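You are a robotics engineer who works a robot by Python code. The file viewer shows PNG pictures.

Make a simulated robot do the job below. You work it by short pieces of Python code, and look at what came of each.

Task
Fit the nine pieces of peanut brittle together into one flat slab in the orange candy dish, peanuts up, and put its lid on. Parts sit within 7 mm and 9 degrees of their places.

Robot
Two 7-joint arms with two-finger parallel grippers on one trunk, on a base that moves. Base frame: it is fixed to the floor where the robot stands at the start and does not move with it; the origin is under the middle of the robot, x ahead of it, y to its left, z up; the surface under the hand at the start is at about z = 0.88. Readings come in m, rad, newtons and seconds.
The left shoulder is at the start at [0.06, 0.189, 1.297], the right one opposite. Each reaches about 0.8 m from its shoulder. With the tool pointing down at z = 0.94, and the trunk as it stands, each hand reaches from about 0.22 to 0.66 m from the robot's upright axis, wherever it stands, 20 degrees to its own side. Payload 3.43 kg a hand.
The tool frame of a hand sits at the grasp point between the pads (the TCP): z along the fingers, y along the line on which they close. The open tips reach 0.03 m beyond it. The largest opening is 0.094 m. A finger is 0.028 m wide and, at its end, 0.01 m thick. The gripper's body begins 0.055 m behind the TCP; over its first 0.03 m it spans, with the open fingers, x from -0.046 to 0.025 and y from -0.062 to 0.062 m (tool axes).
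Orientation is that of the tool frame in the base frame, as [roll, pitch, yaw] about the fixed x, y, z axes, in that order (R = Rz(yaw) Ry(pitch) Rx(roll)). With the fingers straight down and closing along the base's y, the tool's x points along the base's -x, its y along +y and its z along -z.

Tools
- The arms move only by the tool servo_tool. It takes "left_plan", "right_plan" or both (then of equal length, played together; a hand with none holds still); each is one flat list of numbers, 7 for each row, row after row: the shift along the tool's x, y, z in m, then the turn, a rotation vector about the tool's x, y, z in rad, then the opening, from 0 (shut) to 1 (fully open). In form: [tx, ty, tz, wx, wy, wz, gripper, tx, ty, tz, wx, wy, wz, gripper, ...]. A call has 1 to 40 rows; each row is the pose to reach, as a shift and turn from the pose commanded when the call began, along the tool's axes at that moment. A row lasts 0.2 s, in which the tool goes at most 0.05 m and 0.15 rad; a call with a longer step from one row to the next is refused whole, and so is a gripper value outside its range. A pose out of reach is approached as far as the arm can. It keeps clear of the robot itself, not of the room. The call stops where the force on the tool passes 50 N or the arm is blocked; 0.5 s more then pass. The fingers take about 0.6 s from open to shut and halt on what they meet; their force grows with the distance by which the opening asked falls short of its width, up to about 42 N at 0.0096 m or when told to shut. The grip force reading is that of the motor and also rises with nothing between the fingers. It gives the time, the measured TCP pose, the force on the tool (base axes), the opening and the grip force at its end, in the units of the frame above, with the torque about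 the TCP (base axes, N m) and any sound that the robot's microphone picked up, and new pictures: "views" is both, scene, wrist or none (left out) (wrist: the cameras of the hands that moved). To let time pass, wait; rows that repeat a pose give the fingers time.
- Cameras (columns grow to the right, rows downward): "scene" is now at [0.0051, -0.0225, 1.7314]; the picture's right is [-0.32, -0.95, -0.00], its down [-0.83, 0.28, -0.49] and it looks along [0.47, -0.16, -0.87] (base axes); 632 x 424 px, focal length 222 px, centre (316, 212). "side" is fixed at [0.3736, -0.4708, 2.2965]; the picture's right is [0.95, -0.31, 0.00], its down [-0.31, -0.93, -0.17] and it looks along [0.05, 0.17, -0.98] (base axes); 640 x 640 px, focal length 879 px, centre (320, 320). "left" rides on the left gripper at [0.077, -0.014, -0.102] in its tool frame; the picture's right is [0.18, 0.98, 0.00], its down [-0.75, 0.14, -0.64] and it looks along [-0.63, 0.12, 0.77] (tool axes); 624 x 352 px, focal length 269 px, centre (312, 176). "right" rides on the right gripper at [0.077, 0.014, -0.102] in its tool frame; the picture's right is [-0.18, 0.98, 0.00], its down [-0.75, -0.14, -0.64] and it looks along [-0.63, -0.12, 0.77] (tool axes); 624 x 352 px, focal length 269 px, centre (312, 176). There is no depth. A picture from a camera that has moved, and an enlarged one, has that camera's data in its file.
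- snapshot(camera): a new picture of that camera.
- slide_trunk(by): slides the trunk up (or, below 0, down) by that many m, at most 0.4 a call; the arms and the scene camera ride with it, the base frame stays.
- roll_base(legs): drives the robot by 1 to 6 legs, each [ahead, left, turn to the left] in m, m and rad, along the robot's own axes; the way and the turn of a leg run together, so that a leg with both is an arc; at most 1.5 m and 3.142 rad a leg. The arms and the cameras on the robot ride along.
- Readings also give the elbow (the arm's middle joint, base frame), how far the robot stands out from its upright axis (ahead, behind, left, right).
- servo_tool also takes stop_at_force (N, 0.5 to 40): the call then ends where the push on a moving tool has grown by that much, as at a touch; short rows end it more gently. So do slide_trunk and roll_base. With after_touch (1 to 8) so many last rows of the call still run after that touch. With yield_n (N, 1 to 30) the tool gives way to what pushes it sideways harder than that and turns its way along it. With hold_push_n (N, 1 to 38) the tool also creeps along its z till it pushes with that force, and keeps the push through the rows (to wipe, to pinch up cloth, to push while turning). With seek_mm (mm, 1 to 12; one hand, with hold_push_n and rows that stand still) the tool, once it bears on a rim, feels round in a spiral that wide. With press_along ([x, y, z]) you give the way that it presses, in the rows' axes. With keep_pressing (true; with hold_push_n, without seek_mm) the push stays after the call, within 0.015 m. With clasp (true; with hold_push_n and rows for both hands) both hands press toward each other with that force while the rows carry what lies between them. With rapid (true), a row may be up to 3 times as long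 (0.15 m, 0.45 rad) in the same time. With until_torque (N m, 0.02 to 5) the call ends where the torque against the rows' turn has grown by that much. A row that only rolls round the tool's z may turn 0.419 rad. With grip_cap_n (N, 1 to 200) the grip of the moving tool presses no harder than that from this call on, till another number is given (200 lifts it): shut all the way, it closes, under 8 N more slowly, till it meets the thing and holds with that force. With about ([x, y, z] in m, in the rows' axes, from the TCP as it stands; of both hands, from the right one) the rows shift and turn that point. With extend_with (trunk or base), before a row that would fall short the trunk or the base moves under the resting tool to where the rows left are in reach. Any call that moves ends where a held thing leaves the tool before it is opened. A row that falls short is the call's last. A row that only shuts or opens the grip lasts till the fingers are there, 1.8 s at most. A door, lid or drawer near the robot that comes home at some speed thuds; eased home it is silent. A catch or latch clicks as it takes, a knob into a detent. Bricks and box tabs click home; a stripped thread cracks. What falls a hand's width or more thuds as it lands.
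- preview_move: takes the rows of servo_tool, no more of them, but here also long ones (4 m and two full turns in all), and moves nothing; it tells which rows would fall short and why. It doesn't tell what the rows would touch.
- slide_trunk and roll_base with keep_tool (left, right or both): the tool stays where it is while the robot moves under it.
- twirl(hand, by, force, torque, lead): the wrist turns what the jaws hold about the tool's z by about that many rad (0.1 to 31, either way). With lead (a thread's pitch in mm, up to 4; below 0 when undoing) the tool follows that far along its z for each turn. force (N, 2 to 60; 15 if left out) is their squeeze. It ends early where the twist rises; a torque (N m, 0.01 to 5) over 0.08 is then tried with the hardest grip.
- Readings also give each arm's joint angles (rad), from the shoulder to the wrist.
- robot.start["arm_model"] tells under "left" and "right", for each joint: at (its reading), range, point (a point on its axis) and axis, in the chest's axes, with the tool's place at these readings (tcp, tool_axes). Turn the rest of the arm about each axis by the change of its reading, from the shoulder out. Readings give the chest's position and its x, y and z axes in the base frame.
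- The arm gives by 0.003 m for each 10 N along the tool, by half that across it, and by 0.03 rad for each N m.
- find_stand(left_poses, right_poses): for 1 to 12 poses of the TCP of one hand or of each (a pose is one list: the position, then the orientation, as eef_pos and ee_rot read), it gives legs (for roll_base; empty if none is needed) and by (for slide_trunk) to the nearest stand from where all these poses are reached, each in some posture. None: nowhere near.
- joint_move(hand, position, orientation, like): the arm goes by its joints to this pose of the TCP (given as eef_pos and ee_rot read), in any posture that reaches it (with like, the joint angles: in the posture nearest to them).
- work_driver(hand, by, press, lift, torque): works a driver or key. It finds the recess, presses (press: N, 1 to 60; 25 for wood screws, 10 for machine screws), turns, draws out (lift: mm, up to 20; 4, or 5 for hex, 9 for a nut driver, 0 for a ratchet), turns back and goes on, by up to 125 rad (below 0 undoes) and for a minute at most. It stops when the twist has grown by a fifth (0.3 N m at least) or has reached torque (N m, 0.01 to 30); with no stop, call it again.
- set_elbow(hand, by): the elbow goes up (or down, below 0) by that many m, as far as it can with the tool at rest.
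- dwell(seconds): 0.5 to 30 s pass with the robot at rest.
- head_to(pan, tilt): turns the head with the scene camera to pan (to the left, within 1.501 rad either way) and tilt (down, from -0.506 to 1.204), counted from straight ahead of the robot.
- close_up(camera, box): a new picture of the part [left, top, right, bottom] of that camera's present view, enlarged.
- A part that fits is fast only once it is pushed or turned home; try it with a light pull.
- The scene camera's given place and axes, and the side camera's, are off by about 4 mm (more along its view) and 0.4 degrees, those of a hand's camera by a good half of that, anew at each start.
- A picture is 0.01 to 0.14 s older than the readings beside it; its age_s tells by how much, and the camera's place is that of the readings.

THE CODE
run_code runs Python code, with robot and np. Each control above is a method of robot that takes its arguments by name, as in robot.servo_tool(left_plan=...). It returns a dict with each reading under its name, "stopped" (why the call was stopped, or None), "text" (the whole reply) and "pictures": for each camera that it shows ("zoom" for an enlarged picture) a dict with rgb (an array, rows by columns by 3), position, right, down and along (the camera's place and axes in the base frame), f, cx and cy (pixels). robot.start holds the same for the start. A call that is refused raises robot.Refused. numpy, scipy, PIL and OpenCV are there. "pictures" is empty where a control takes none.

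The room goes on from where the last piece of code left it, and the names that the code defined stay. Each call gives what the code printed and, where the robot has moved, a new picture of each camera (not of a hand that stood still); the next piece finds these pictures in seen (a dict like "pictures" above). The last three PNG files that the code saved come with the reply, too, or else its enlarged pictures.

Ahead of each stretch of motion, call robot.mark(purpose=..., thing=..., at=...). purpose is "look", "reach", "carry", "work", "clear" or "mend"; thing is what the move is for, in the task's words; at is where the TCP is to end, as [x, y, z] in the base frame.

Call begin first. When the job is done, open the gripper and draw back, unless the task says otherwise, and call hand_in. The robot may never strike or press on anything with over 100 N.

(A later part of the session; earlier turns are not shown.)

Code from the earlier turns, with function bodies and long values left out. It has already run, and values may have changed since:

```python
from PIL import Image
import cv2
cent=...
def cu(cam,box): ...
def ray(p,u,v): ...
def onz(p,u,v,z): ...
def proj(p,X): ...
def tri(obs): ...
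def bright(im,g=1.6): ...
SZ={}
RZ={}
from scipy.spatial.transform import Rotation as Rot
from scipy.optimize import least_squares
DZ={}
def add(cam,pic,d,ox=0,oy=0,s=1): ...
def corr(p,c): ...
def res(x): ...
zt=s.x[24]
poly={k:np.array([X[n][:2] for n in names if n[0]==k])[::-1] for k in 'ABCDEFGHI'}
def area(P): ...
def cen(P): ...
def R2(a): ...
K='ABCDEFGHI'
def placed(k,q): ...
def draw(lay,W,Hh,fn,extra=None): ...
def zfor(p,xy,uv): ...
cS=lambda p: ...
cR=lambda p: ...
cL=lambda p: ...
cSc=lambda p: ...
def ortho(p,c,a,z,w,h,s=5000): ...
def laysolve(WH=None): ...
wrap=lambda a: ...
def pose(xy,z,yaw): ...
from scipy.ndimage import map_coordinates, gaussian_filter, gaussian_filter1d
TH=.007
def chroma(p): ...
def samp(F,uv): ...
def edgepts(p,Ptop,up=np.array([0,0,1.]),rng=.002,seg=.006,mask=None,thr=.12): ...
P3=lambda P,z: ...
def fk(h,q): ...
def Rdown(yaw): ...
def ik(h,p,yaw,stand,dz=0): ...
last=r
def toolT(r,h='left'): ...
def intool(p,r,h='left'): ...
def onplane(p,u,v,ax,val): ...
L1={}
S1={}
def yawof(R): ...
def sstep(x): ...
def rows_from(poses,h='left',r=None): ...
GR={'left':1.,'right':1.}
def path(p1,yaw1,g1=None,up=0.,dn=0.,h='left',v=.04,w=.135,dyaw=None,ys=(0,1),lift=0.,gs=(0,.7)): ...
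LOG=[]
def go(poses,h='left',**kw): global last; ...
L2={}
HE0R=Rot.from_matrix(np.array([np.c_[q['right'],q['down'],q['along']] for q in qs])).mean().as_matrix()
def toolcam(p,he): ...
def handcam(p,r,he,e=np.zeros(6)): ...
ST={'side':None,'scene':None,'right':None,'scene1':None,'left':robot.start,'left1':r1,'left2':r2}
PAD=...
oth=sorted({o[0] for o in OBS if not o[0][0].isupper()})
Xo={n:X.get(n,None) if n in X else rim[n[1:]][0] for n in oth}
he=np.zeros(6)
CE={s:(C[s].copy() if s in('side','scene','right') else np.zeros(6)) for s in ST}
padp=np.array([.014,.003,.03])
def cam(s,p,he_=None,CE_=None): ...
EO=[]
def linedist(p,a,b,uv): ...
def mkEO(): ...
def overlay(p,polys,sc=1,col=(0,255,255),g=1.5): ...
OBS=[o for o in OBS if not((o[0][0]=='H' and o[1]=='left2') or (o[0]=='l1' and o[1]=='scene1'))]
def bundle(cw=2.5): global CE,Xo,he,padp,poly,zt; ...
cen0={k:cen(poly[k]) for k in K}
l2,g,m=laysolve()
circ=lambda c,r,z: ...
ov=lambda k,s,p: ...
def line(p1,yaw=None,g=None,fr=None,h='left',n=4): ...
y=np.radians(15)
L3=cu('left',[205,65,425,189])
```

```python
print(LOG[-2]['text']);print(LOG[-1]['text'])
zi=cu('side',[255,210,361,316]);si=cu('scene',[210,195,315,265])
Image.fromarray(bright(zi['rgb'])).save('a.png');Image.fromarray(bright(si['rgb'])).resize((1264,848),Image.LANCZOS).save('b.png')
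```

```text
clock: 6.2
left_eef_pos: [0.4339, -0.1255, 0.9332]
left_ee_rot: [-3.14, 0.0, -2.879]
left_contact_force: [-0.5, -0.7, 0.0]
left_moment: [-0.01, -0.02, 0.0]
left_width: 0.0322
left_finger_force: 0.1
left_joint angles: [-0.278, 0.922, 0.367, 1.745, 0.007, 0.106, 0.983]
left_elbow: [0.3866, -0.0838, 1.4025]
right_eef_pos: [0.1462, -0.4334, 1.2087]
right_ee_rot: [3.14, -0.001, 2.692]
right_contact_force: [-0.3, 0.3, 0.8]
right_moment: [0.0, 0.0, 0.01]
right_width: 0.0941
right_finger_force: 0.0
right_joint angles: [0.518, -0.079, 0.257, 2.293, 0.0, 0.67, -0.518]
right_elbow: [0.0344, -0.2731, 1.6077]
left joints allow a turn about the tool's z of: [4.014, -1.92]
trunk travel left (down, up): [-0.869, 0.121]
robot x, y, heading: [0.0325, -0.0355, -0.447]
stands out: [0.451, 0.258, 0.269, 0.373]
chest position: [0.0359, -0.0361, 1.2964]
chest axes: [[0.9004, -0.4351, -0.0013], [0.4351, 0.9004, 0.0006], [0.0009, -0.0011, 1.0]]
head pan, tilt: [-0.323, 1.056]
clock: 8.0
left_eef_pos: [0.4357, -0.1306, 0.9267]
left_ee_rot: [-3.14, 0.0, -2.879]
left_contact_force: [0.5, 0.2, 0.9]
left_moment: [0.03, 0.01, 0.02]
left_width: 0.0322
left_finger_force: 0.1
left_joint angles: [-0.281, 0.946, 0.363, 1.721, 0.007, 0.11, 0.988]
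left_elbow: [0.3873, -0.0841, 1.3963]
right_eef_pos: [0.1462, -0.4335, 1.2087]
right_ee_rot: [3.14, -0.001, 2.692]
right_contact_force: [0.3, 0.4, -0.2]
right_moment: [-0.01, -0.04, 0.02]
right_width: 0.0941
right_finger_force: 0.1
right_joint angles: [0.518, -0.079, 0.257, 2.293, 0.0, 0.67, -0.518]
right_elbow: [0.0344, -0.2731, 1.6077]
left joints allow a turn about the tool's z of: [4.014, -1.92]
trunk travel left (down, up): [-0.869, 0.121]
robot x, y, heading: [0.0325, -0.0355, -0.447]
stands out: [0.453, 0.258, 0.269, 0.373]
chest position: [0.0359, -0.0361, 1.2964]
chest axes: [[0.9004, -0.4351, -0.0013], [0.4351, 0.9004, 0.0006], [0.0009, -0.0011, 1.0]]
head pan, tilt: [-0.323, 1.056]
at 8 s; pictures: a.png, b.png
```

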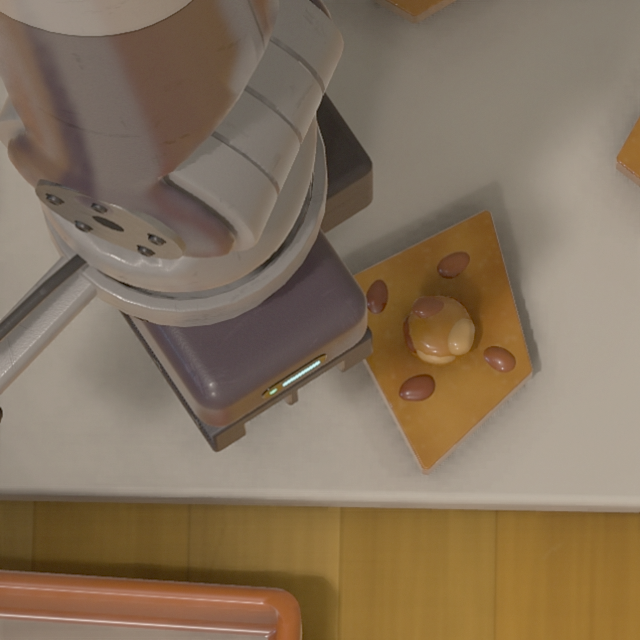

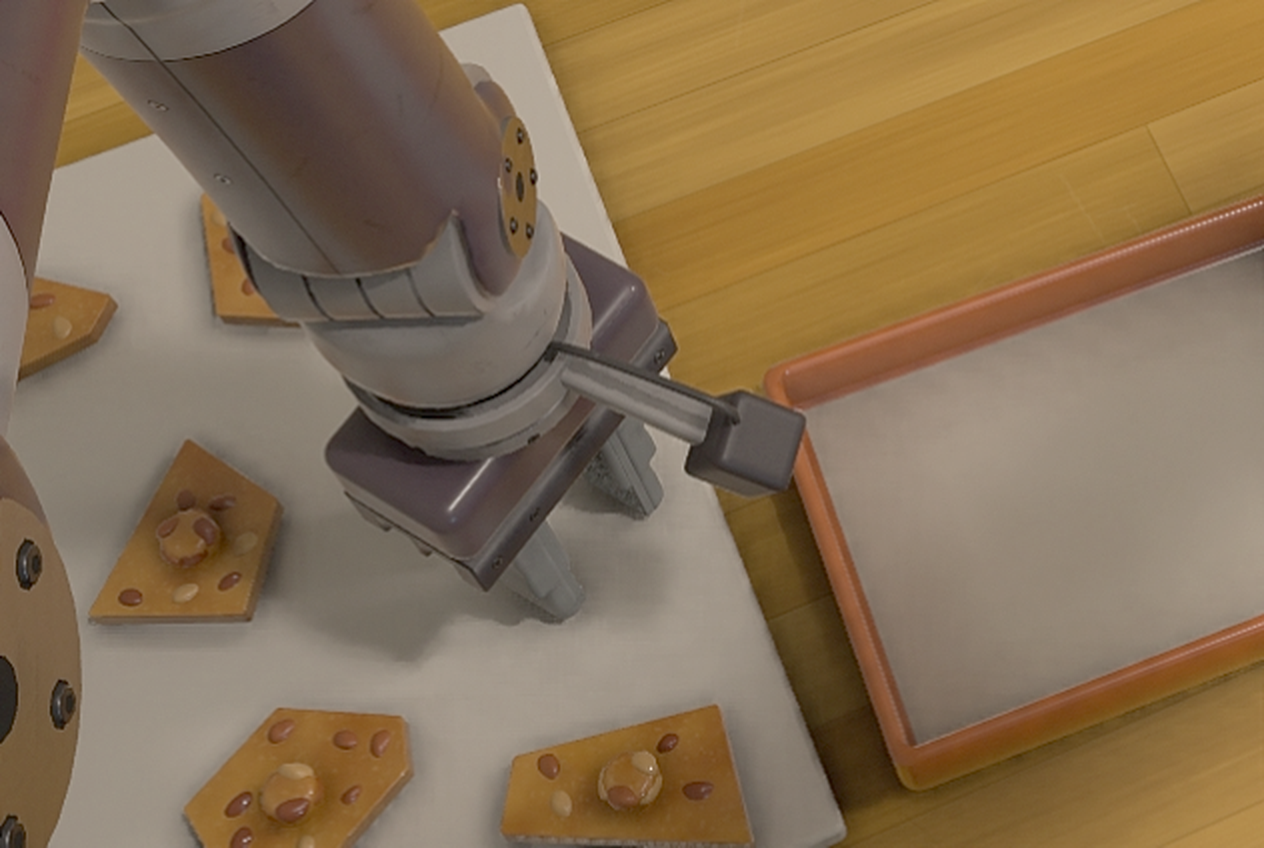

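```python
def fitpose(k,q,pics,z,rngs=(.004,.002,.001),masks=None,verbose=True):
    q=np.array(q,float)
    for rg in rngs:
        ob=[]
        for j,p in enumerate(pics):
            ob+=[(p,x[0],x[2]) for x in edgepts(p,P3(placed(k,q),z),rng=rg,seg=.004,mask=None if masks is None else masks[j]) if not x[1]]
        q0=q.copy()
        def f(q):
            P=P3(placed(k,q),z)
            return np.r_[[linedist(p,P[i],P[(i+1)%len(P)],uv) for p,i,uv in ob],(q-q0)/[.005,.005,.1]]
        s=least_squares(f,q,x_scale=[.001,.001,.02],loss='cauchy' if rg<.003 else 'soft_l1',f_scale=1.);q=s.x
    if verbose: print(k,q[:2].round(4),round(np.degrees(q[2]),1),'n',len(ob),'edges',sorted({o[1] for o in ob}),'med',np.median(abs(s.fun)).round(2))
    return q
side=lambda p:cam('side',p)
c=onz(side(zi),440,328,zt+.006)[:2]
qI=fitpose('I',[*c,np.radians(-5)],[side(zi)],zt)
for k in 'BCDFGH':
    u,v=cent[k];fitpose(k,[*cen0[k],0],[side(cu('side',[u-53,v-53,u+53,v+53]))],zt)
Image.fromarray(overlay(side(zi),[P3(placed('I',qI),zt)],2)).save('o.png')
now={k:np.r_[cen0[k],0] for k in K};now['I']=qI
```

```text
I [ 0.4967 -0.1513] -5.5 n 20 edges [2, 3] med 0.0
B [0.5708 0.0859] 0.1 n 24 edges [2, 3, 4] med 0.03
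C [0.682  0.0711] -0.0 n 22 edges [3, 4, 5] med 0.0
D [ 0.6477 -0.0281] 0.1 n 17 edges [3, 4] med 0.02
F [ 0.5248 -0.0354] -0.0 n 26 edges [2, 3] med 0.02
G [ 0.6022 -0.1239] -0.0 n 30 edges [2, 3, 4, 5] med 0.03
H [ 0.3568 -0.0899] 0.1 n 23 edges [2, 3] med 0.02
at 8 s; pictures: o.png
```

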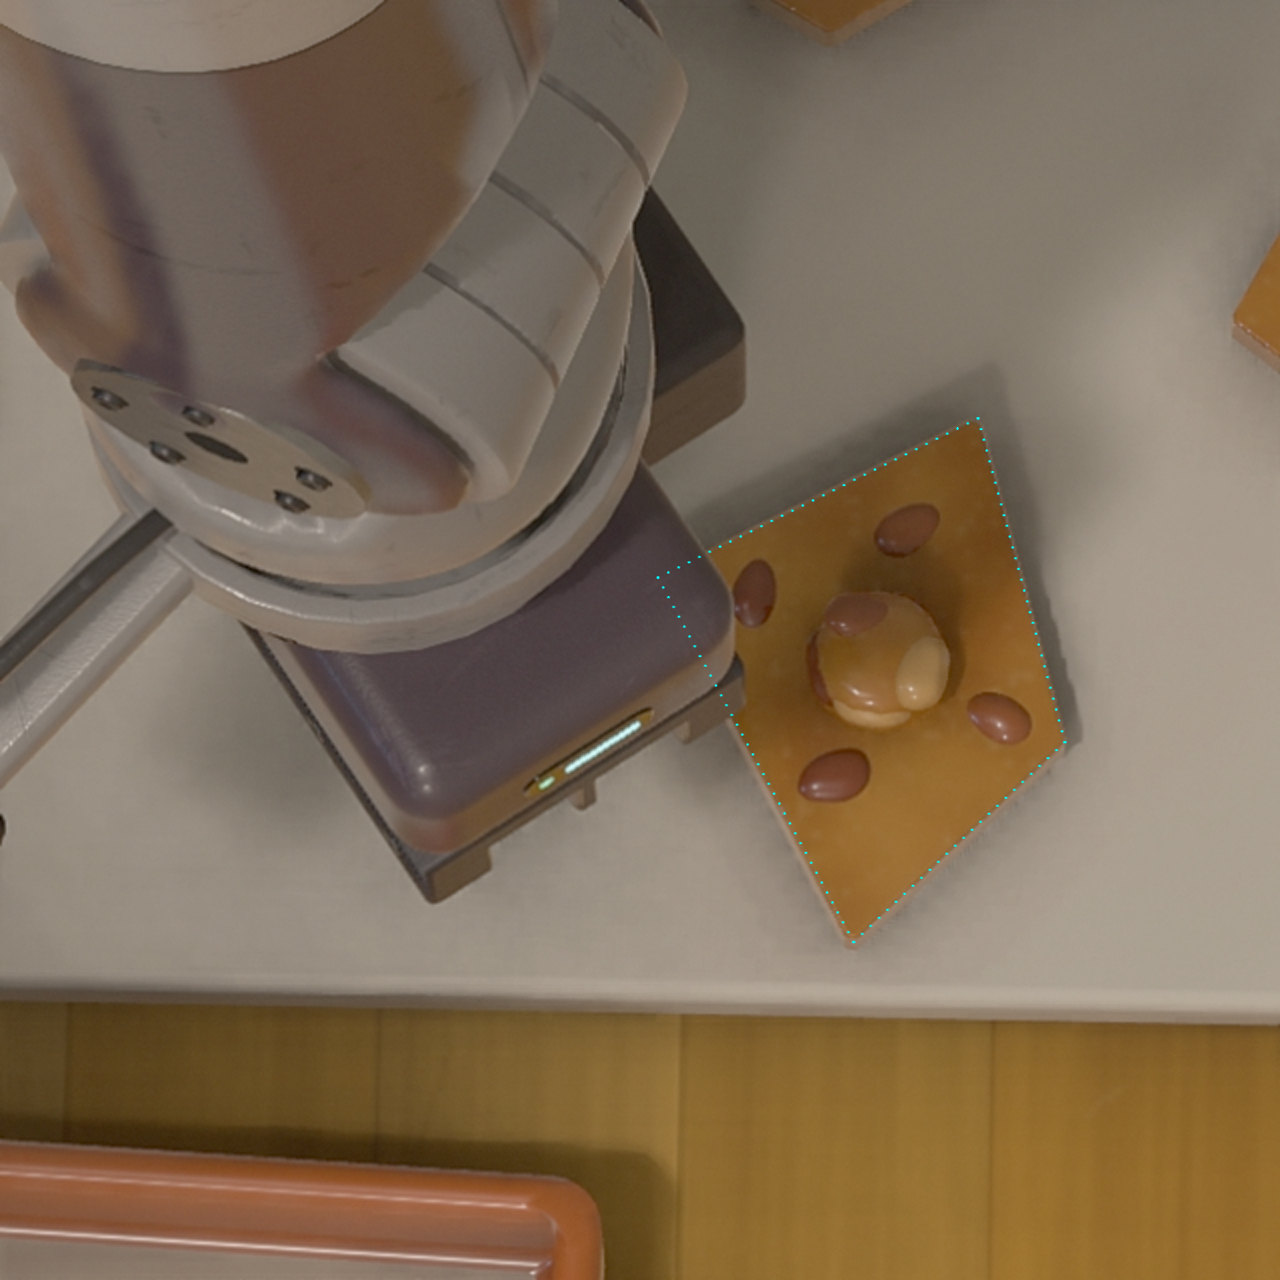

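```python
dc=np.array([.3283,-.2782]);da=np.radians(-112.15)+np.pi
lay,g,m=laysolve((.1996,.1396,.7));print(g,m)
def target(k): return np.r_[dc+R2(da)@lay[k][:2],lay[k][2]+da]
print({k:(target(k)[:2].round(4).tolist(),round(np.degrees(wrap(target(k)[2]-now[k][2])))) for k in K})
yI=np.radians(-112.15)-wrap(target('I')[2]-now['I'][2]);print(np.degrees(yI))
robot.mark(purpose='mend',thing='peanut brittle piece that slid away',at=[*map(float,qI[:2]),.929])
ps=path([*qI[:2],.945],yI,up=.02,dn=.02,lift=.008,v=.025)
go(ps+ps[-1:])
def look(k,q,z=None,box=(195,55,435,190),fn='o.png'):
    p=handcam(cu('left',box),last,he);z=zt if z is None else z
    q=fitpose(k,q,[p],z)
    Image.fromarray(overlay(p,[P3(placed(k,q),z),P3(placed(k,q),z-TH)],2)).save(fn);return q
q=look('I',qI)
```

```text
[0.00149651 0.19750483 0.13750515] 0.38734805116141713
{'A': ([0.262, -0.3274], -151), 'B': ([0.3112, -0.3135], -30), 'C': ([0.37, -0.2665], -142), 'D': ([0.3316, -0.3639], -54), 'E': ([0.3463, -0.2108], -15), 'F': ([0.3634, -0.3195], -51), 'G': ([0.2953, -0.2638], 25), 'H': ([0.3035, -0.204], 24), 'I': ([0.3985, -0.2228], -121)}
8.959616932756434
t 9.6 n 7 stop None pos [ 0.4975 -0.1509  0.9457] err [0.8 0.4 0.7] roterr [ 0.002  0.001 -0.002] F [-0.1, 0.8, 0.2] w 0.0322 0.1 []
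I [ 0.4958 -0.153 ] -10.3 n 13 edges [1, 2, 3] med 0.91
at 10 s; pictures: scene, left, side, o.png
```

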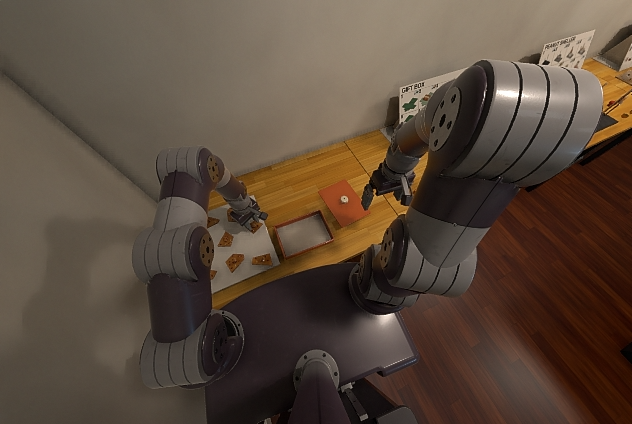

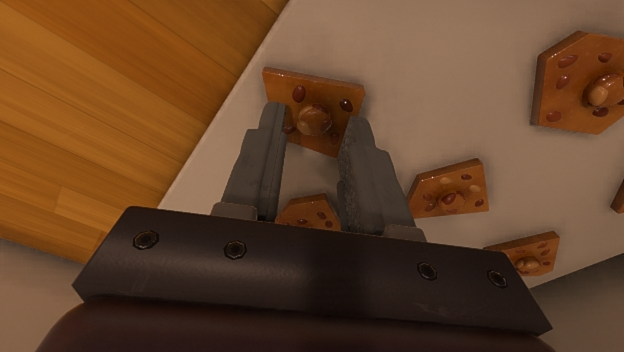

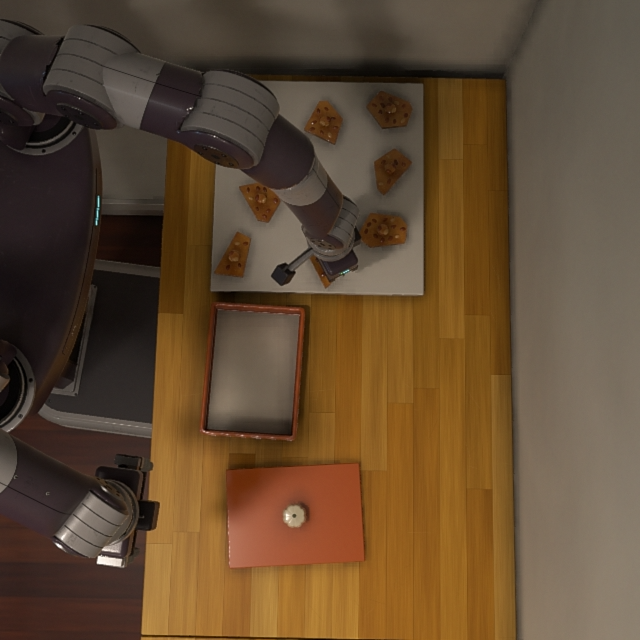

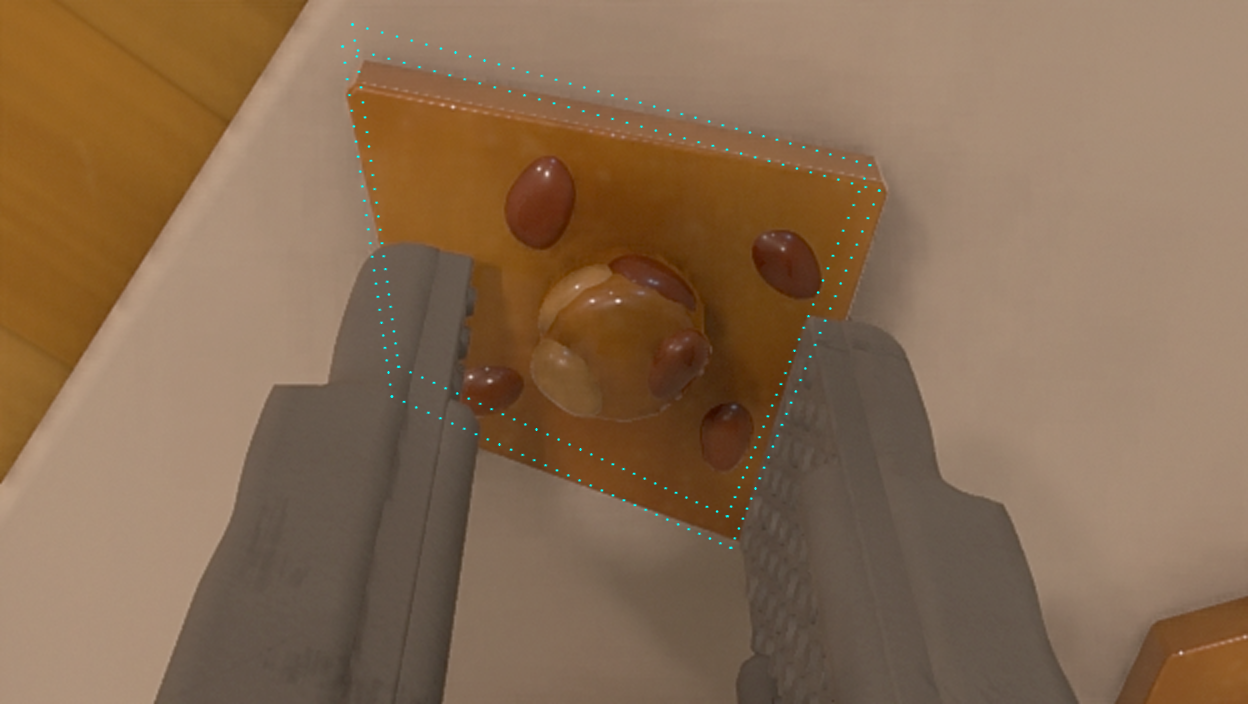

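```python
import itertools
def fmask(p,w):
    q=toolcam(p,he);m=np.zeros(p['rgb'].shape[:2],np.uint8)
    for sg in(1,-1):
        for xs,ys,zs in[((-.015,.015),(w/2-.0012,w/2+.0135),(-.005,.031)),((-.016,.016),(w/2-.003,w/2+.02),(-.045,.009))]:
            uv=proj(q,np.array([[x,sg*y,z] for x,y,z in itertools.product(xs,ys,zs)]))
            cv2.fillConvexPoly(m,cv2.convexHull(np.int32(uv)),1)
    s=p['f']/269.4;B=(np.array([[126,203],[504,246],[556,330],[556,352],[40,352],[68,285]])-[312,176])*s+[p['cx'],p['cy']]
    cv2.fillPoly(m,[np.int32(B)],1)
    return m.astype(float)
def feat(p):
    if '_F' not in p:
        im=p['rgb'].astype(float)+3
        p['_F']=[gaussian_filter(x,.6) for x in((im[...,0]-im[...,2])/(im[...,0]+im[...,2]),1.5*(im[...,0]-im[...,1])/(im[...,0]+im[...,1]),.3*np.log(im.sum(-1)))]
    return p['_F']
def edgepts2(p,Ptop,up=np.array([0,0,1.]),rng=.002,seg=.004,thr=.04):
    F=feat(p);out=[];n=len(Ptop);do=.00005;o=np.arange(-rng-.0008,rng+.0008+1e-9,do);cp=np.array(p['position'])
    for i in range(n):
        a,b=Ptop[i],Ptop[(i+1)%n];L=np.linalg.norm(b-a);d=(b-a)/L;nn=np.cross(d,up)
        sw=TH*((cp-a)@nn)/((cp-a)@up);bot=sw>0
        if -.0001<sw<.0013: continue
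        if bot: a=a-up*TH
        m=max(1,int((L-.003)/seg));ed=np.linspace(.0015,L-.0015,m+1)
        for j in range(m):
            t=np.linspace(ed[j],ed[j+1],16);uv=proj(p,a+t[:,None,None]*d+o[None,:,None]*nn)
            if 'mask' in p and np.nan_to_num(samp(p['mask'],uv),nan=1).max()>0: continue
            pr=np.array([samp(f,uv).mean(0) for f in F])
            if np.isnan(pr).any(): continue
            g=gaussian_filter1d(pr,3,order=1,mode='nearest',axis=1)*14
            sc=np.linalg.norm(g,axis=0)*(g[0]<0) if bot else -g[0]
            pk=[k for k in range(16,len(o)-16) if sc[k]>=sc[k-1] and sc[k]>sc[k+1] and sc[k]>(thr if bot else 2.5*thr)]
            if not pk: continue
            k=pk[-1] if bot else max(pk,key=lambda k:sc[k])
            out.append((i,bool(bot),proj(p,a+t.mean()*d+o[k]*nn),sc[k],o[k]))
    return out
def fitpose(k,q,pics,z,rngs=(.003,.0015,.0008),freez=0,verbose=True,wb=.5):
    x=np.r_[q,z]
    for rg in rngs:
        ob=[(p,e[0],e[1],e[2]) for p in pics for e in edgepts2(p,P3(placed(k,x[:3]),x[3]),rng=rg)]
        x0=x.copy();x0[3]=z
        def f(x):
            P=P3(placed(k,x[:3]),x[3]);B=P-[0,0,TH]
            return np.r_[[linedist(p,(B if b else P)[i],(B if b else P)[(i+1)%len(P)],uv)*(wb if b else 1) for p,i,b,uv in ob],(x-x0)/[.005,.005,.1,freez or 1e-6]]
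        s=least_squares(f,x,x_scale=[.001,.001,.02,.001],loss='cauchy' if rg<.002 else 'soft_l1',f_scale=.7);x=s.x
    if verbose:
        e={}
        for (p,i,b,uv),r in zip(ob,s.fun): e.setdefault('%d%s'%(i,'tb'[b]),[]).append(r/(wb if b else 1))
        print(k,x[:2].round(4),round(np.degrees(wrap(x[2])),1),'z',x[3].round(4),' '.join('%s:%d/%.1f'%(a,len(v),np.median(v)) for a,v in sorted(e.items())))
    return x if freez else x[:3]
def hpic(box):
    p=cu('left',box);p['mask']=fmask(p,last['left_width']);return handcam(p,last,he)
p=hpic((195,55,435,190))
q=fitpose('I',qI,[p],zt);x=fitpose('I',qI,[p],zt,freez=.01)
im=overlay(p,[P3(placed('I',q),zt),P3(placed('I',q),zt-TH)],2);im[...,2]=np.clip(im[...,2]+40*cv2.resize(p['mask'],None,fx=2,fy=2),0,255)
Image.fromarray(im).save('o.png')
```

```text
I [ 0.4967 -0.151 ] -6.5 z 0.8984 0b:13/-0.7 1t:3/-0.1 2t:6/-0.9 3t:2/-1.8
I [ 0.496  -0.1509] -6.1 z 0.8998 0b:13/-0.2 1t:3/0.2 2t:6/-0.3 3t:2/0.4
at 10 s; pictures: o.png
```

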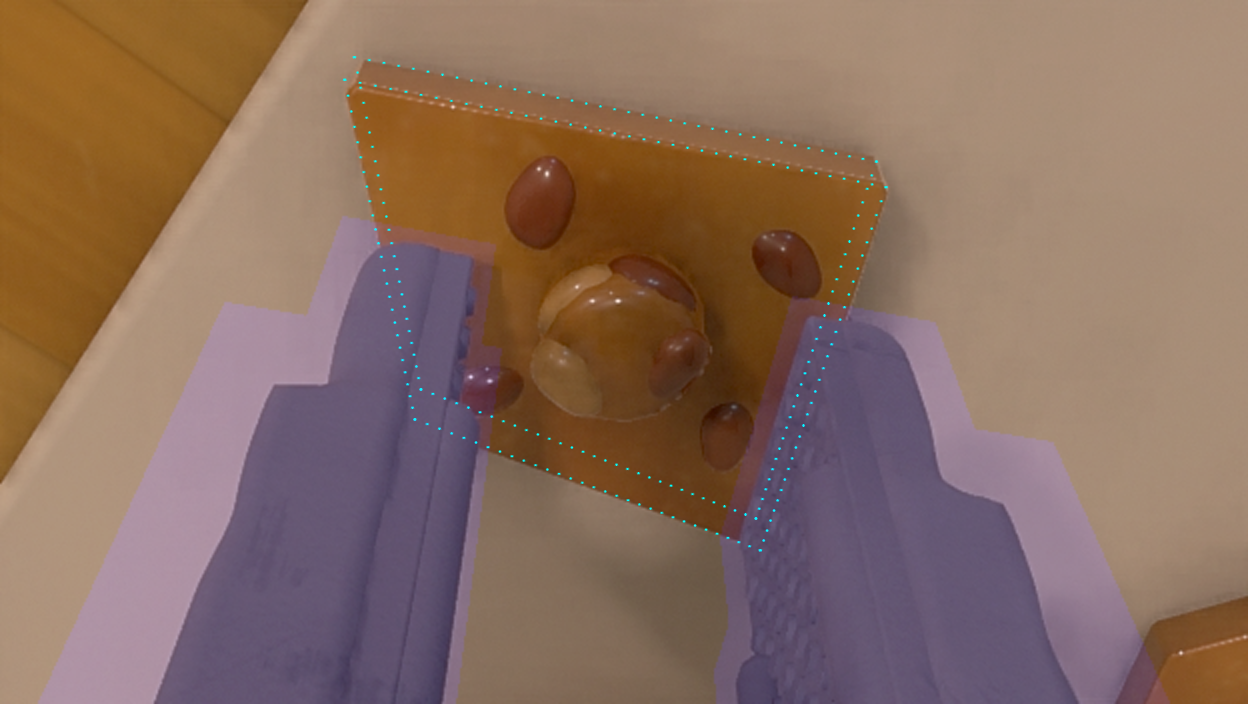

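```python
r4=last;L4=p
def down(xy,z1,yaw,slow=.004,h='left',step=.001):
    t,R=toolT(last,h);D=t[2]-z1;zs=[0.];s=step
    while zs[-1]<D-1e-4:
        if zs[-1]>=slow-1e-6: s=min(.005,s*1.8)
        zs.append(zs[-1]+s)
    zs=np.array(zs[:-1])[::-1];rv=Rot.from_matrix(Rdown(yaw)@R.T).as_rotvec();out=[]
    for i,dz in enumerate(zs):
        f=min(1,(i+1)/2);out.append((np.r_[t[:2]+(np.array(xy)-t[:2])*f,z1+dz],Rot.from_rotvec(rv*f).as_matrix()@R,GR[h]))
    return out
robot.mark(purpose='reach',thing='peanut brittle piece',at=[.4966,-.1511,.929])
r=go(down([.4966,-.1511],.9275,yI),stop_at_force=2.5)
p=hpic((195,55,435,190));q=fitpose('I',qI,[p],zt);x=fitpose('I',qI,[p],zt,freez=.01)
Image.fromarray(overlay(p,[P3(placed('I',q),zt),P3(placed('I',q),zt-TH)],2)).save('o.png')
```

```text
t 11.7 n 8 stop stopped in row 8 (left hand): the force on the tool changed by as much as was asked; the commanded pose now lies on the row's line, as far along as the tool got pos [ 0.4961 -0.1509  0.929 ] err [-0.5  0.2  1.5] roterr [ 0.003  0.    -0.002] F [0.1, 0.5, 0.0] w 0.0322 0.0 []
I [ 0.4959 -0.1501] -6.0 z 0.8984 0b:13/-0.1 1t:1/0.1 2t:6/-0.2
I [ 0.4957 -0.1501] -5.9 z 0.8988 0b:13/0.1 1t:1/0.0 2t:6/-0.1
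at 12 s; pictures: scene, left, side, o.png
```

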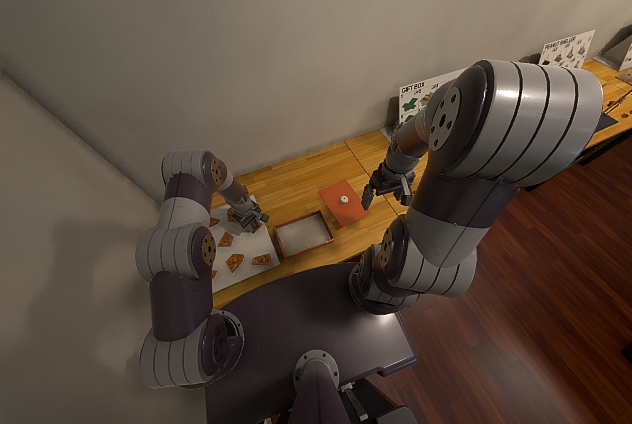

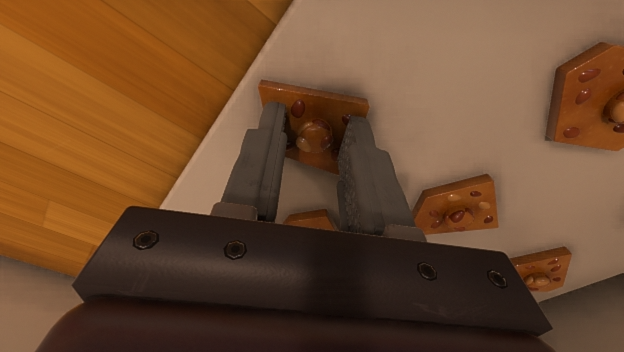

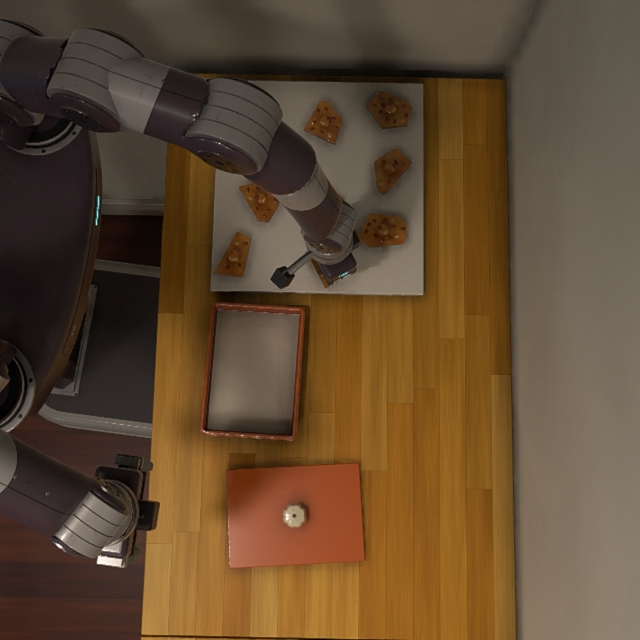

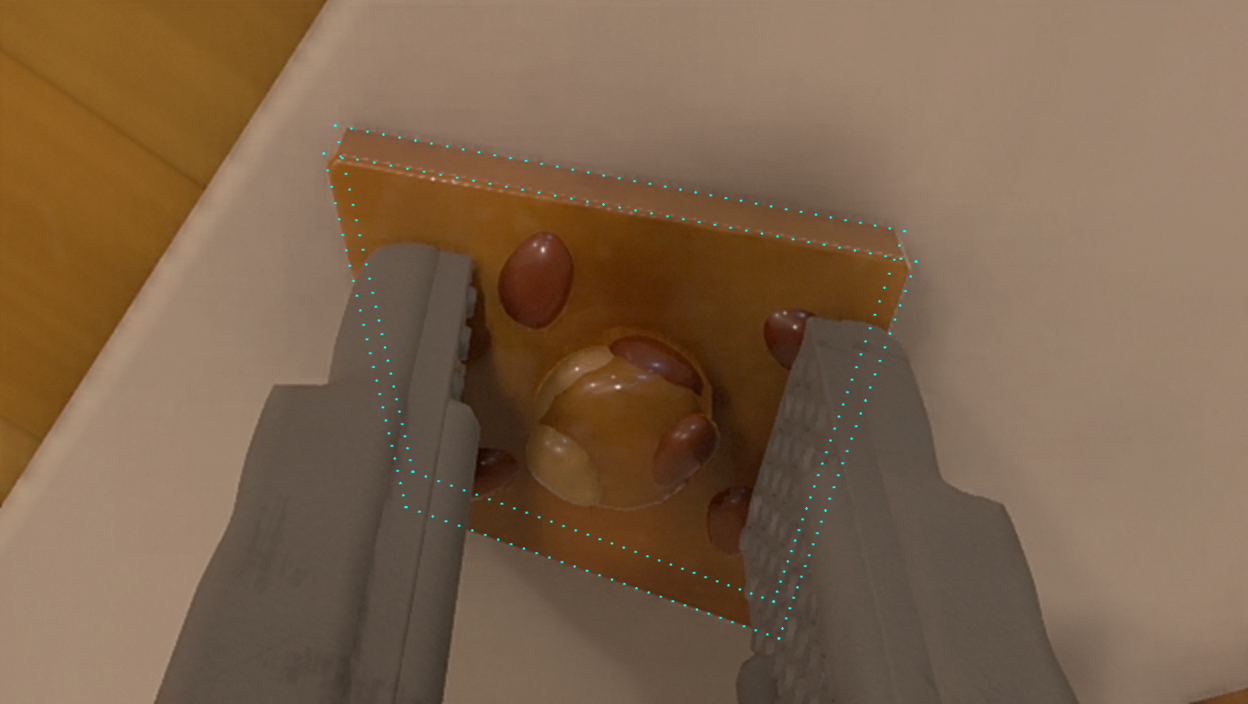

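```python
def grip(g,h='left',cap=None,n=1):
    global last
    kw={} if cap is None else {'grip_cap_n':cap}
    r=robot.servo_tool(**{h+'_plan':[0,0,0,0,0,0,g]*n},**kw);last=r;GR[h]=g;LOG.append(r)
    print('grip t',r['clock'],r['stopped'],r[h+'_eef_pos'],'F',r[h+'_contact_force'],'w',r[h+'_width'],r[h+'_finger_force']);return r
grip(0,cap=16)
p=hpic((195,55,435,190));q=fitpose('I',q,[p],zt);x=fitpose('I',q,[p],zt,freez=.01)
Image.fromarray(overlay(p,[P3(placed('I',q),zt),P3(placed('I',q),zt-TH)],2)).save('o.png')
```

```text
grip t 13.2 None [0.4959, -0.1509, 0.9292] F [0.2, -0.4, -0.2] w 0.0167 15.6
I [ 0.4959 -0.151 ] -5.8 z 0.8984 0b:13/0.1 1t:3/0.1 2t:1/-0.4 3t:1/1.2
I [ 0.4961 -0.151 ] -5.9 z 0.8979 0b:13/0.0 1t:3/0.1 2t:1/-0.9 3t:1/0.2
at 13 s; pictures: scene, left, side, o.png
```

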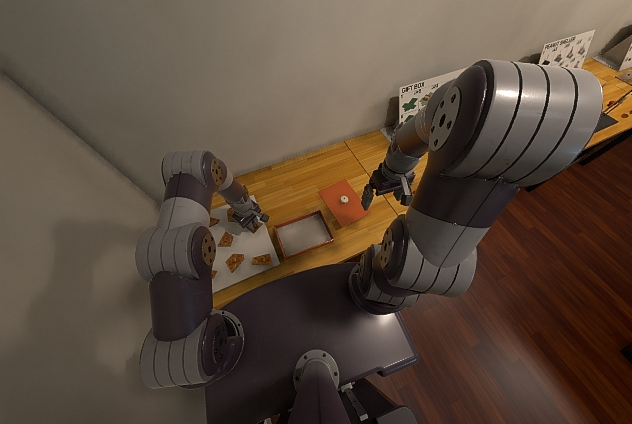

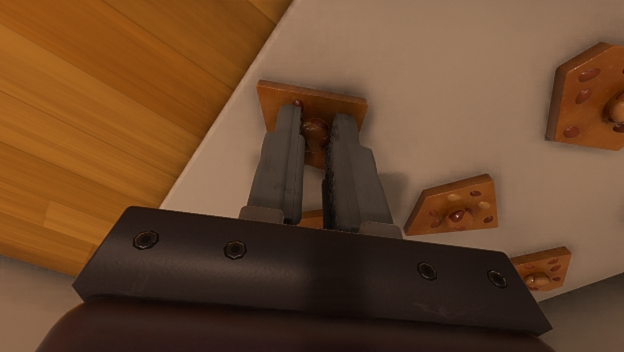

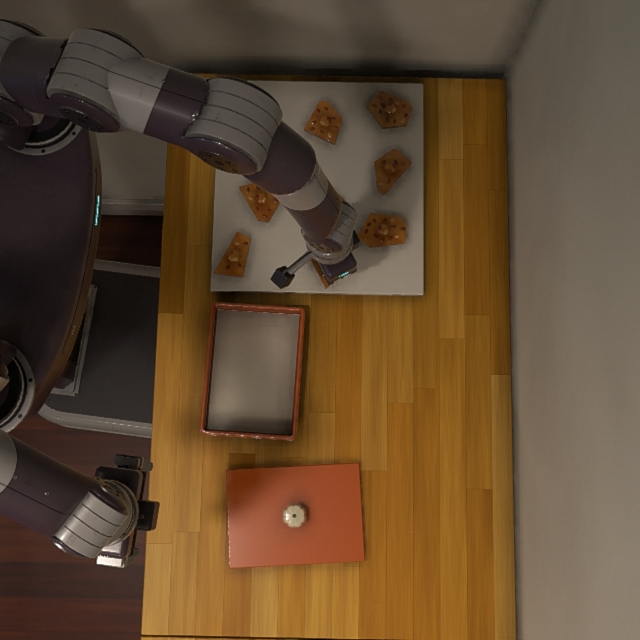

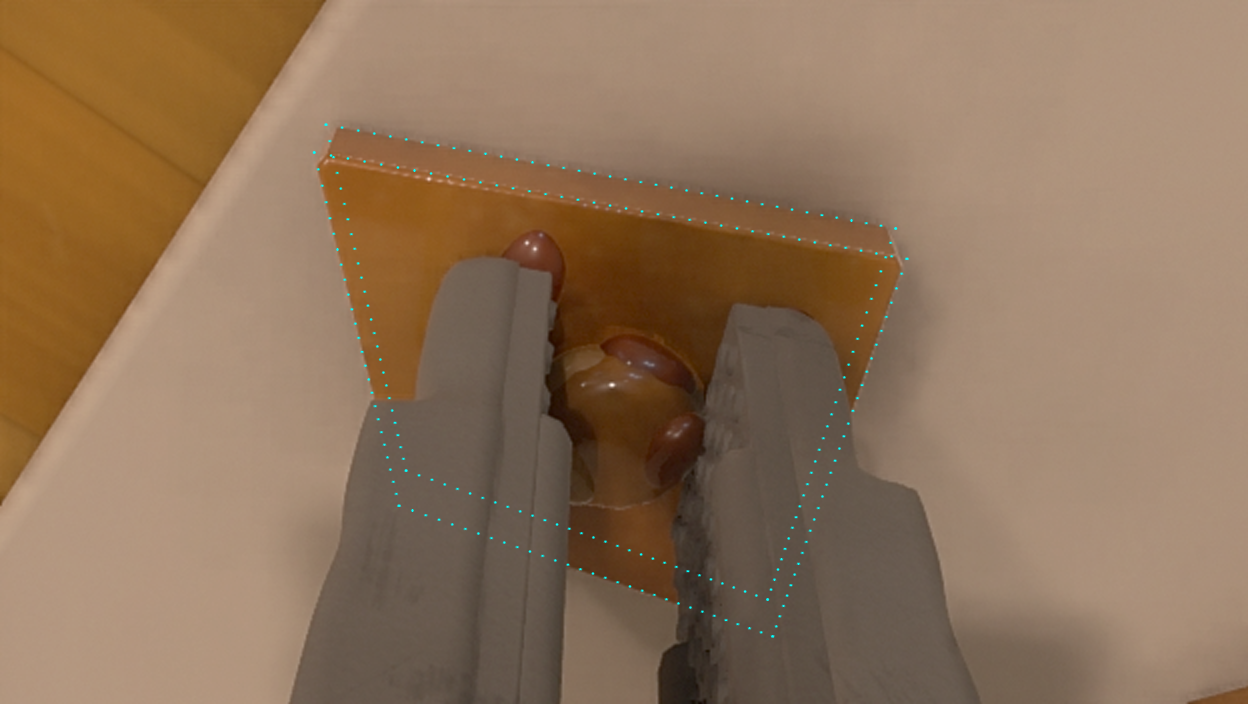

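```python
TH=.0075
def setheld(k,q,z):
    global HELD
    t,R=toolT(last);y=yawof(R);HELD=dict(k=k,d=R2(-y)@(q[:2]-t[:2]),a=wrap(q[2]-y),dz=t[2]-z)
    print('held',k,(HELD['d']*1000).round(2),round(np.degrees(HELD['a']),2),round(HELD['dz'],4))
def heldpose():
    t,R=toolT(last);y=yawof(R);return np.r_[t[:2]+R2(y)@HELD['d'],y+HELD['a']],t[2]-HELD['dz']
def tcpfor(q):
    y=wrap(q[2]-HELD['a']);return q[:2]-R2(y)@HELD['d'],y
q=fitpose('I',q,[p],zt);setheld('I',q,zt)
xy,y=tcpfor(target('I'))
ps=path([*xy,.954],y,up=.025,dn=.012,lift=.022,ys=(0,.97))
print(np.array([p_[0] for p_ in ps]).round(3).T)
print(robot.preview_move(left_plan=rows_from(ps))['text'])
robot.mark(purpose='carry',thing='peanut brittle piece',at=[*map(float,xy),.924])
go(ps)
def rect(w,h,z,c=None,a=None): return P3(np.array([[-w,-h],[w,-h],[w,h],[-w,h]])/2@R2(da if a is None else a).T+(dc if c is None else c),z)
ZF,ZR=.8858,.9085
p=hpic((170,20,470,189));q,z=heldpose();q=fitpose('I',q,[p],z);setheld('I',q,z)
pf=hpic((0,0,624,352))
dishp=lambda:[rect(.193,.134,ZF),rect(.2,.14,ZR),rect(.212,.152,ZR-.002)]
Image.fromarray(np.vstack([overlay(x,[P3(placed('I',q),z)]+dishp(),2) for x in(p,pf)])).save('o.png')
```

```text
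I [ 0.4961 -0.1509] -5.8 z 0.8984 0b:13/0.2 1t:3/0.0 2t:1/0.0 3t:1/1.4
held I [0.16 0.01] -14.61 0.0308
[[ 0.496  0.494  0.488  0.482  0.477  0.471  0.465  0.46   0.454  0.448
   0.442  0.437  0.431  0.425  0.419  0.413  0.406  0.401  0.399]
 [-0.151 -0.153 -0.157 -0.161 -0.165 -0.169 -0.173 -0.178 -0.182 -0.186
  -0.19  -0.195 -0.199 -0.203 -0.208 -0.212 -0.217 -0.221 -0.223]
 [ 0.939  0.957  0.961  0.963  0.965  0.966  0.966  0.967  0.967  0.967
   0.966  0.966  0.965  0.964  0.963  0.962  0.96   0.957  0.954]]
every row is in reach
t 17.5 n 19 stop None pos [ 0.3994 -0.223   0.9551] err [ 0.8 -0.4  1.1] roterr [-0.001  0.003 -0.   ] F [1.2, 0.4, -0.2] w 0.0167 15.6 []
I [ 0.3992 -0.2232] -126.5 z 0.9243 0b:13/0.0 1t:3/-0.0 2t:1/0.2 3t:1/-2.9
held I [ 0.28 -0.13] -14.41 0.0308
at 17 s; pictures: scene, left, side, o.png
```

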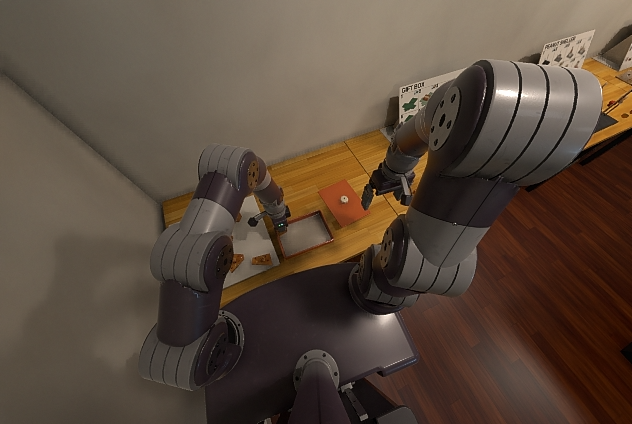

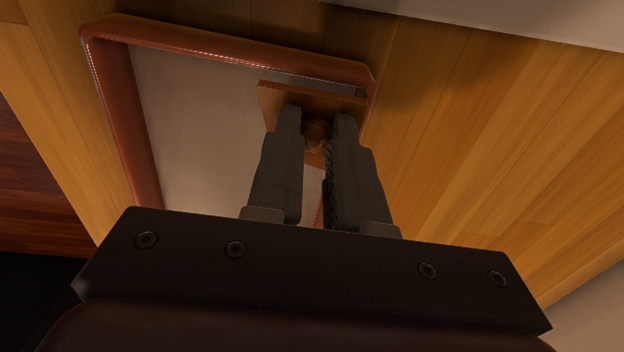

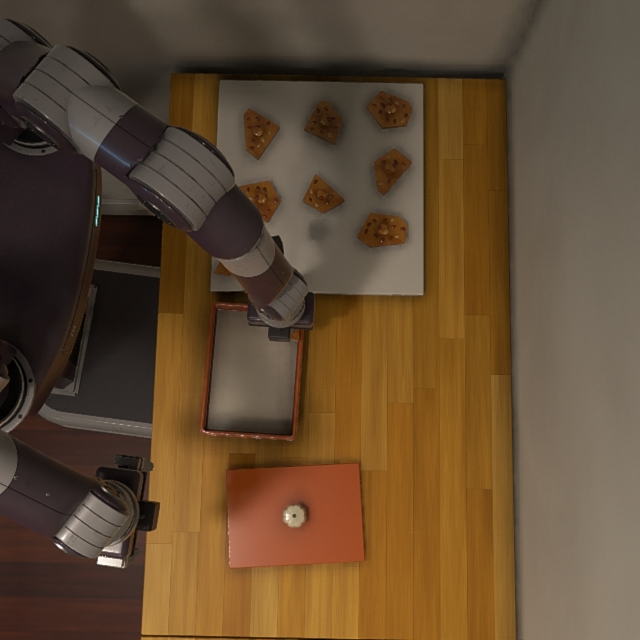

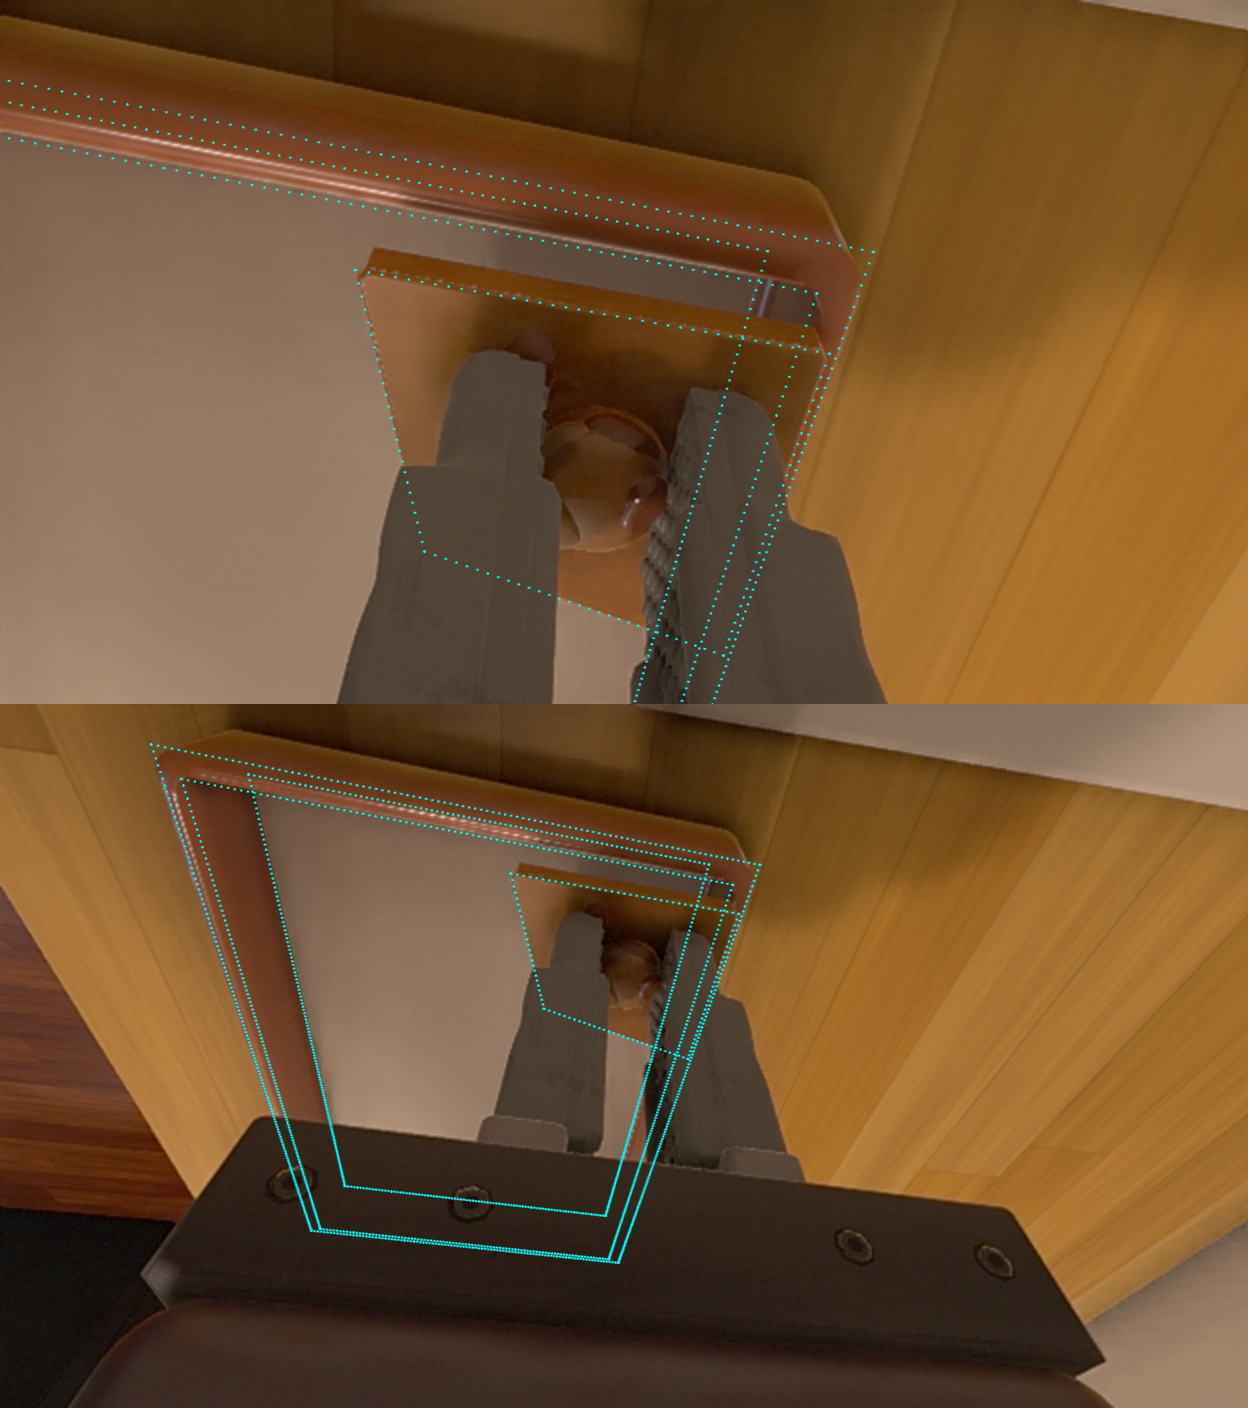

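```python
DM=np.array([dc[0],dc[1],da,.103,.073,.9065,.003,.0965,.067,ZF]) # cx cy a rimhalfW rimhalfH zc r paperhalfW paperhalfH zf
def dishline(p,D,s,kind):
    a=D[2]+s*np.pi/2;n=np.array([np.cos(a),np.sin(a),0]);d=np.array([-n[1],n[0],0]);c=np.r_[D[:2],0]
    cp=np.array(p['position'])-c;Cc=np.array([cp@n,cp[2]]);O=np.array([D[3+s%2],D[5]]);v=(O-Cc)/np.linalg.norm(O-Cc);m=np.array([-v[1],v[0]])
    if kind=='o':
        if Cc[0]>O[0]: return None
        T=O+m*D[6]
    else:
        T=O-m*D[6];fl=T[0]+v[0]*(D[9]-T[1])/v[1];pe=D[7+s%2]
        if kind=='p':
            if fl<pe+.001: return None
            T=np.array([pe,D[9]])
        elif fl>pe-.001: return None
    return c+n*T[0]+[0,0,T[1]],d,n
def dishobs(p,D,rng=.002,kinds='oip'):
    F=feat(p)[1];o=np.arange(-rng-.0008,rng+.0008,.00005);out=[]
    for s in range(4):
        for kind in kinds:
            L=dishline(p,D,s,kind)
            if L is None: continue
            a,d,n=L;hl=D[8-s%2]-.008
            for t0 in np.arange(-hl,hl-.004,.008):
                t=np.linspace(t0,t0+.008,20);uv=proj(p,a+t[:,None,None]*d+o[None,:,None]*n)
                if 'mask' in p and np.nan_to_num(samp(p['mask'],uv),nan=1).max()>0: continue
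                pr=samp(F,uv).mean(0)
                if np.isnan(pr).any(): continue
                g=gaussian_filter1d(pr,4,order=1,mode='nearest')*(-1 if kind=='o' else 1)*20;k=g.argmax()
                if 16<k<len(o)-16 and g[k]>.05: out.append((p,s,kind,proj(p,a+t.mean()*d+o[k]*n),o[k]))
    return out
def dishfit(pics,D,free,kinds='oip',rng=.002):
    ob=sum([dishobs(p,D,rng,kinds) for p in pics],[]);D=D.copy()
    def f(x):
        E=D.copy();E[free]=x;r=[]
        for p,s,kind,uv,_ in ob:
            L=dishline(p,E,s,kind);r.append(0 if L is None else linedist(p,L[0]-.02*L[1],L[0]+.02*L[1],uv))
        return np.r_[r,(x-D[free])/np.where(np.array(free)==2,.03,.003)]
    s=least_squares(f,D[free],x_scale=.001,loss='cauchy',f_scale=.7);D[free]=s.x
    for j,p in enumerate(pics):
        e={}
        for o in dishobs(p,D,rng,kinds): e.setdefault('%d%s'%o[1:3],[]).append(o[4]*1000)
        print(' pic',j,' '.join('%s:%d/%.2f'%(a,len(v),np.median(v)) for a,v in e.items()))
    return D
def addmask(p,k,q,z):
    P=P3(placed(k,q),z);uv=proj(p,np.vstack([P,P-[0,0,.008]]));m=np.zeros(p['mask'].shape,np.uint8)
    cv2.fillConvexPoly(m,cv2.convexHull(np.int32(uv)),1);p['mask']=np.maximum(p['mask'],cv2.dilate(m,np.ones((5,5))));return p
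ph=[addmask(x,'I',q,z) for x in(p,hpic((40,0,400,203)),hpic((260,160,380,228)))]
pics=[side(DZ['all']),side(DZ['tl']),side(DZ['tr']),side(DZ['br']),cam('right',RZ['d']),cam('right',RZ['nl']),cam('right',RZ['fr']),cam('scene',SZ['d']),cam('scene1',S1['d']),cam('left1',L1['fl']),cam('left1',L1['fr']),cam('left2',L2['fl'])]
DM=dishfit(pics,DM,list(range(10)));print(DM.round(4),np.degrees(DM[2]))
D2=dishfit(ph,DM,[0,1,2]);print(D2[:2].round(4),np.degrees(D2[2]))
```

```text
pic 0 0o:10/-0.05 0p:10/1.50 1o:22/0.05 1p:22/0.00 2p:15/-0.05 3p:22/0.05
 pic 1 0o:15/0.00 0p:15/1.35 1o:6/0.05 1p:10/-0.10
 pic 2 0o:13/-0.05 0p:13/1.35 3p:14/0.00
 pic 3 2p:11/-0.05 3p:14/0.00
 pic 4 0o:15/0.05 0p:15/-0.30 2o:14/0.50 2p:14/0.20 3o:22/0.05 3p:22/0.10
 pic 5 0o:3/0.25 0p:4/-0.40
 pic 6 2o:5/0.55 2p:4/0.03 3o:10/0.25 3p:10/-0.05
 pic 7 0p:15/0.25 1i:21/0.10 2o:15/0.40 2p:15/-0.05 3o:22/-0.05 3p:22/0.73
 pic 8 0o:15/1.65 0p:15/0.15 1i:22/-0.07 2o:15/-0.50 2p:15/-0.40 3o:22/-0.27 3p:22/0.25
 pic 9 0o:4/-0.07 0p:3/0.05 3o:7/-0.05 3p:7/-0.15
 pic 10 2o:2/0.00 2p:2/-0.90 3o:6/-0.20
 pic 11 3o:1/0.15
[ 0.3282 -0.2785  1.1845  0.1029  0.0732  0.906   0.0031  0.0972  0.0671
  0.8857] 67.86859624848424
 pic 0 0i:8/0.03
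 pic 1 0i:10/0.00 1o:13/0.55 1p:16/0.00
 pic 2 3p:1/0.60
[ 0.3291 -0.2778] 67.94364466951203
at 17 s; pictures: 097_zoom.png, 098_zoom.png
```

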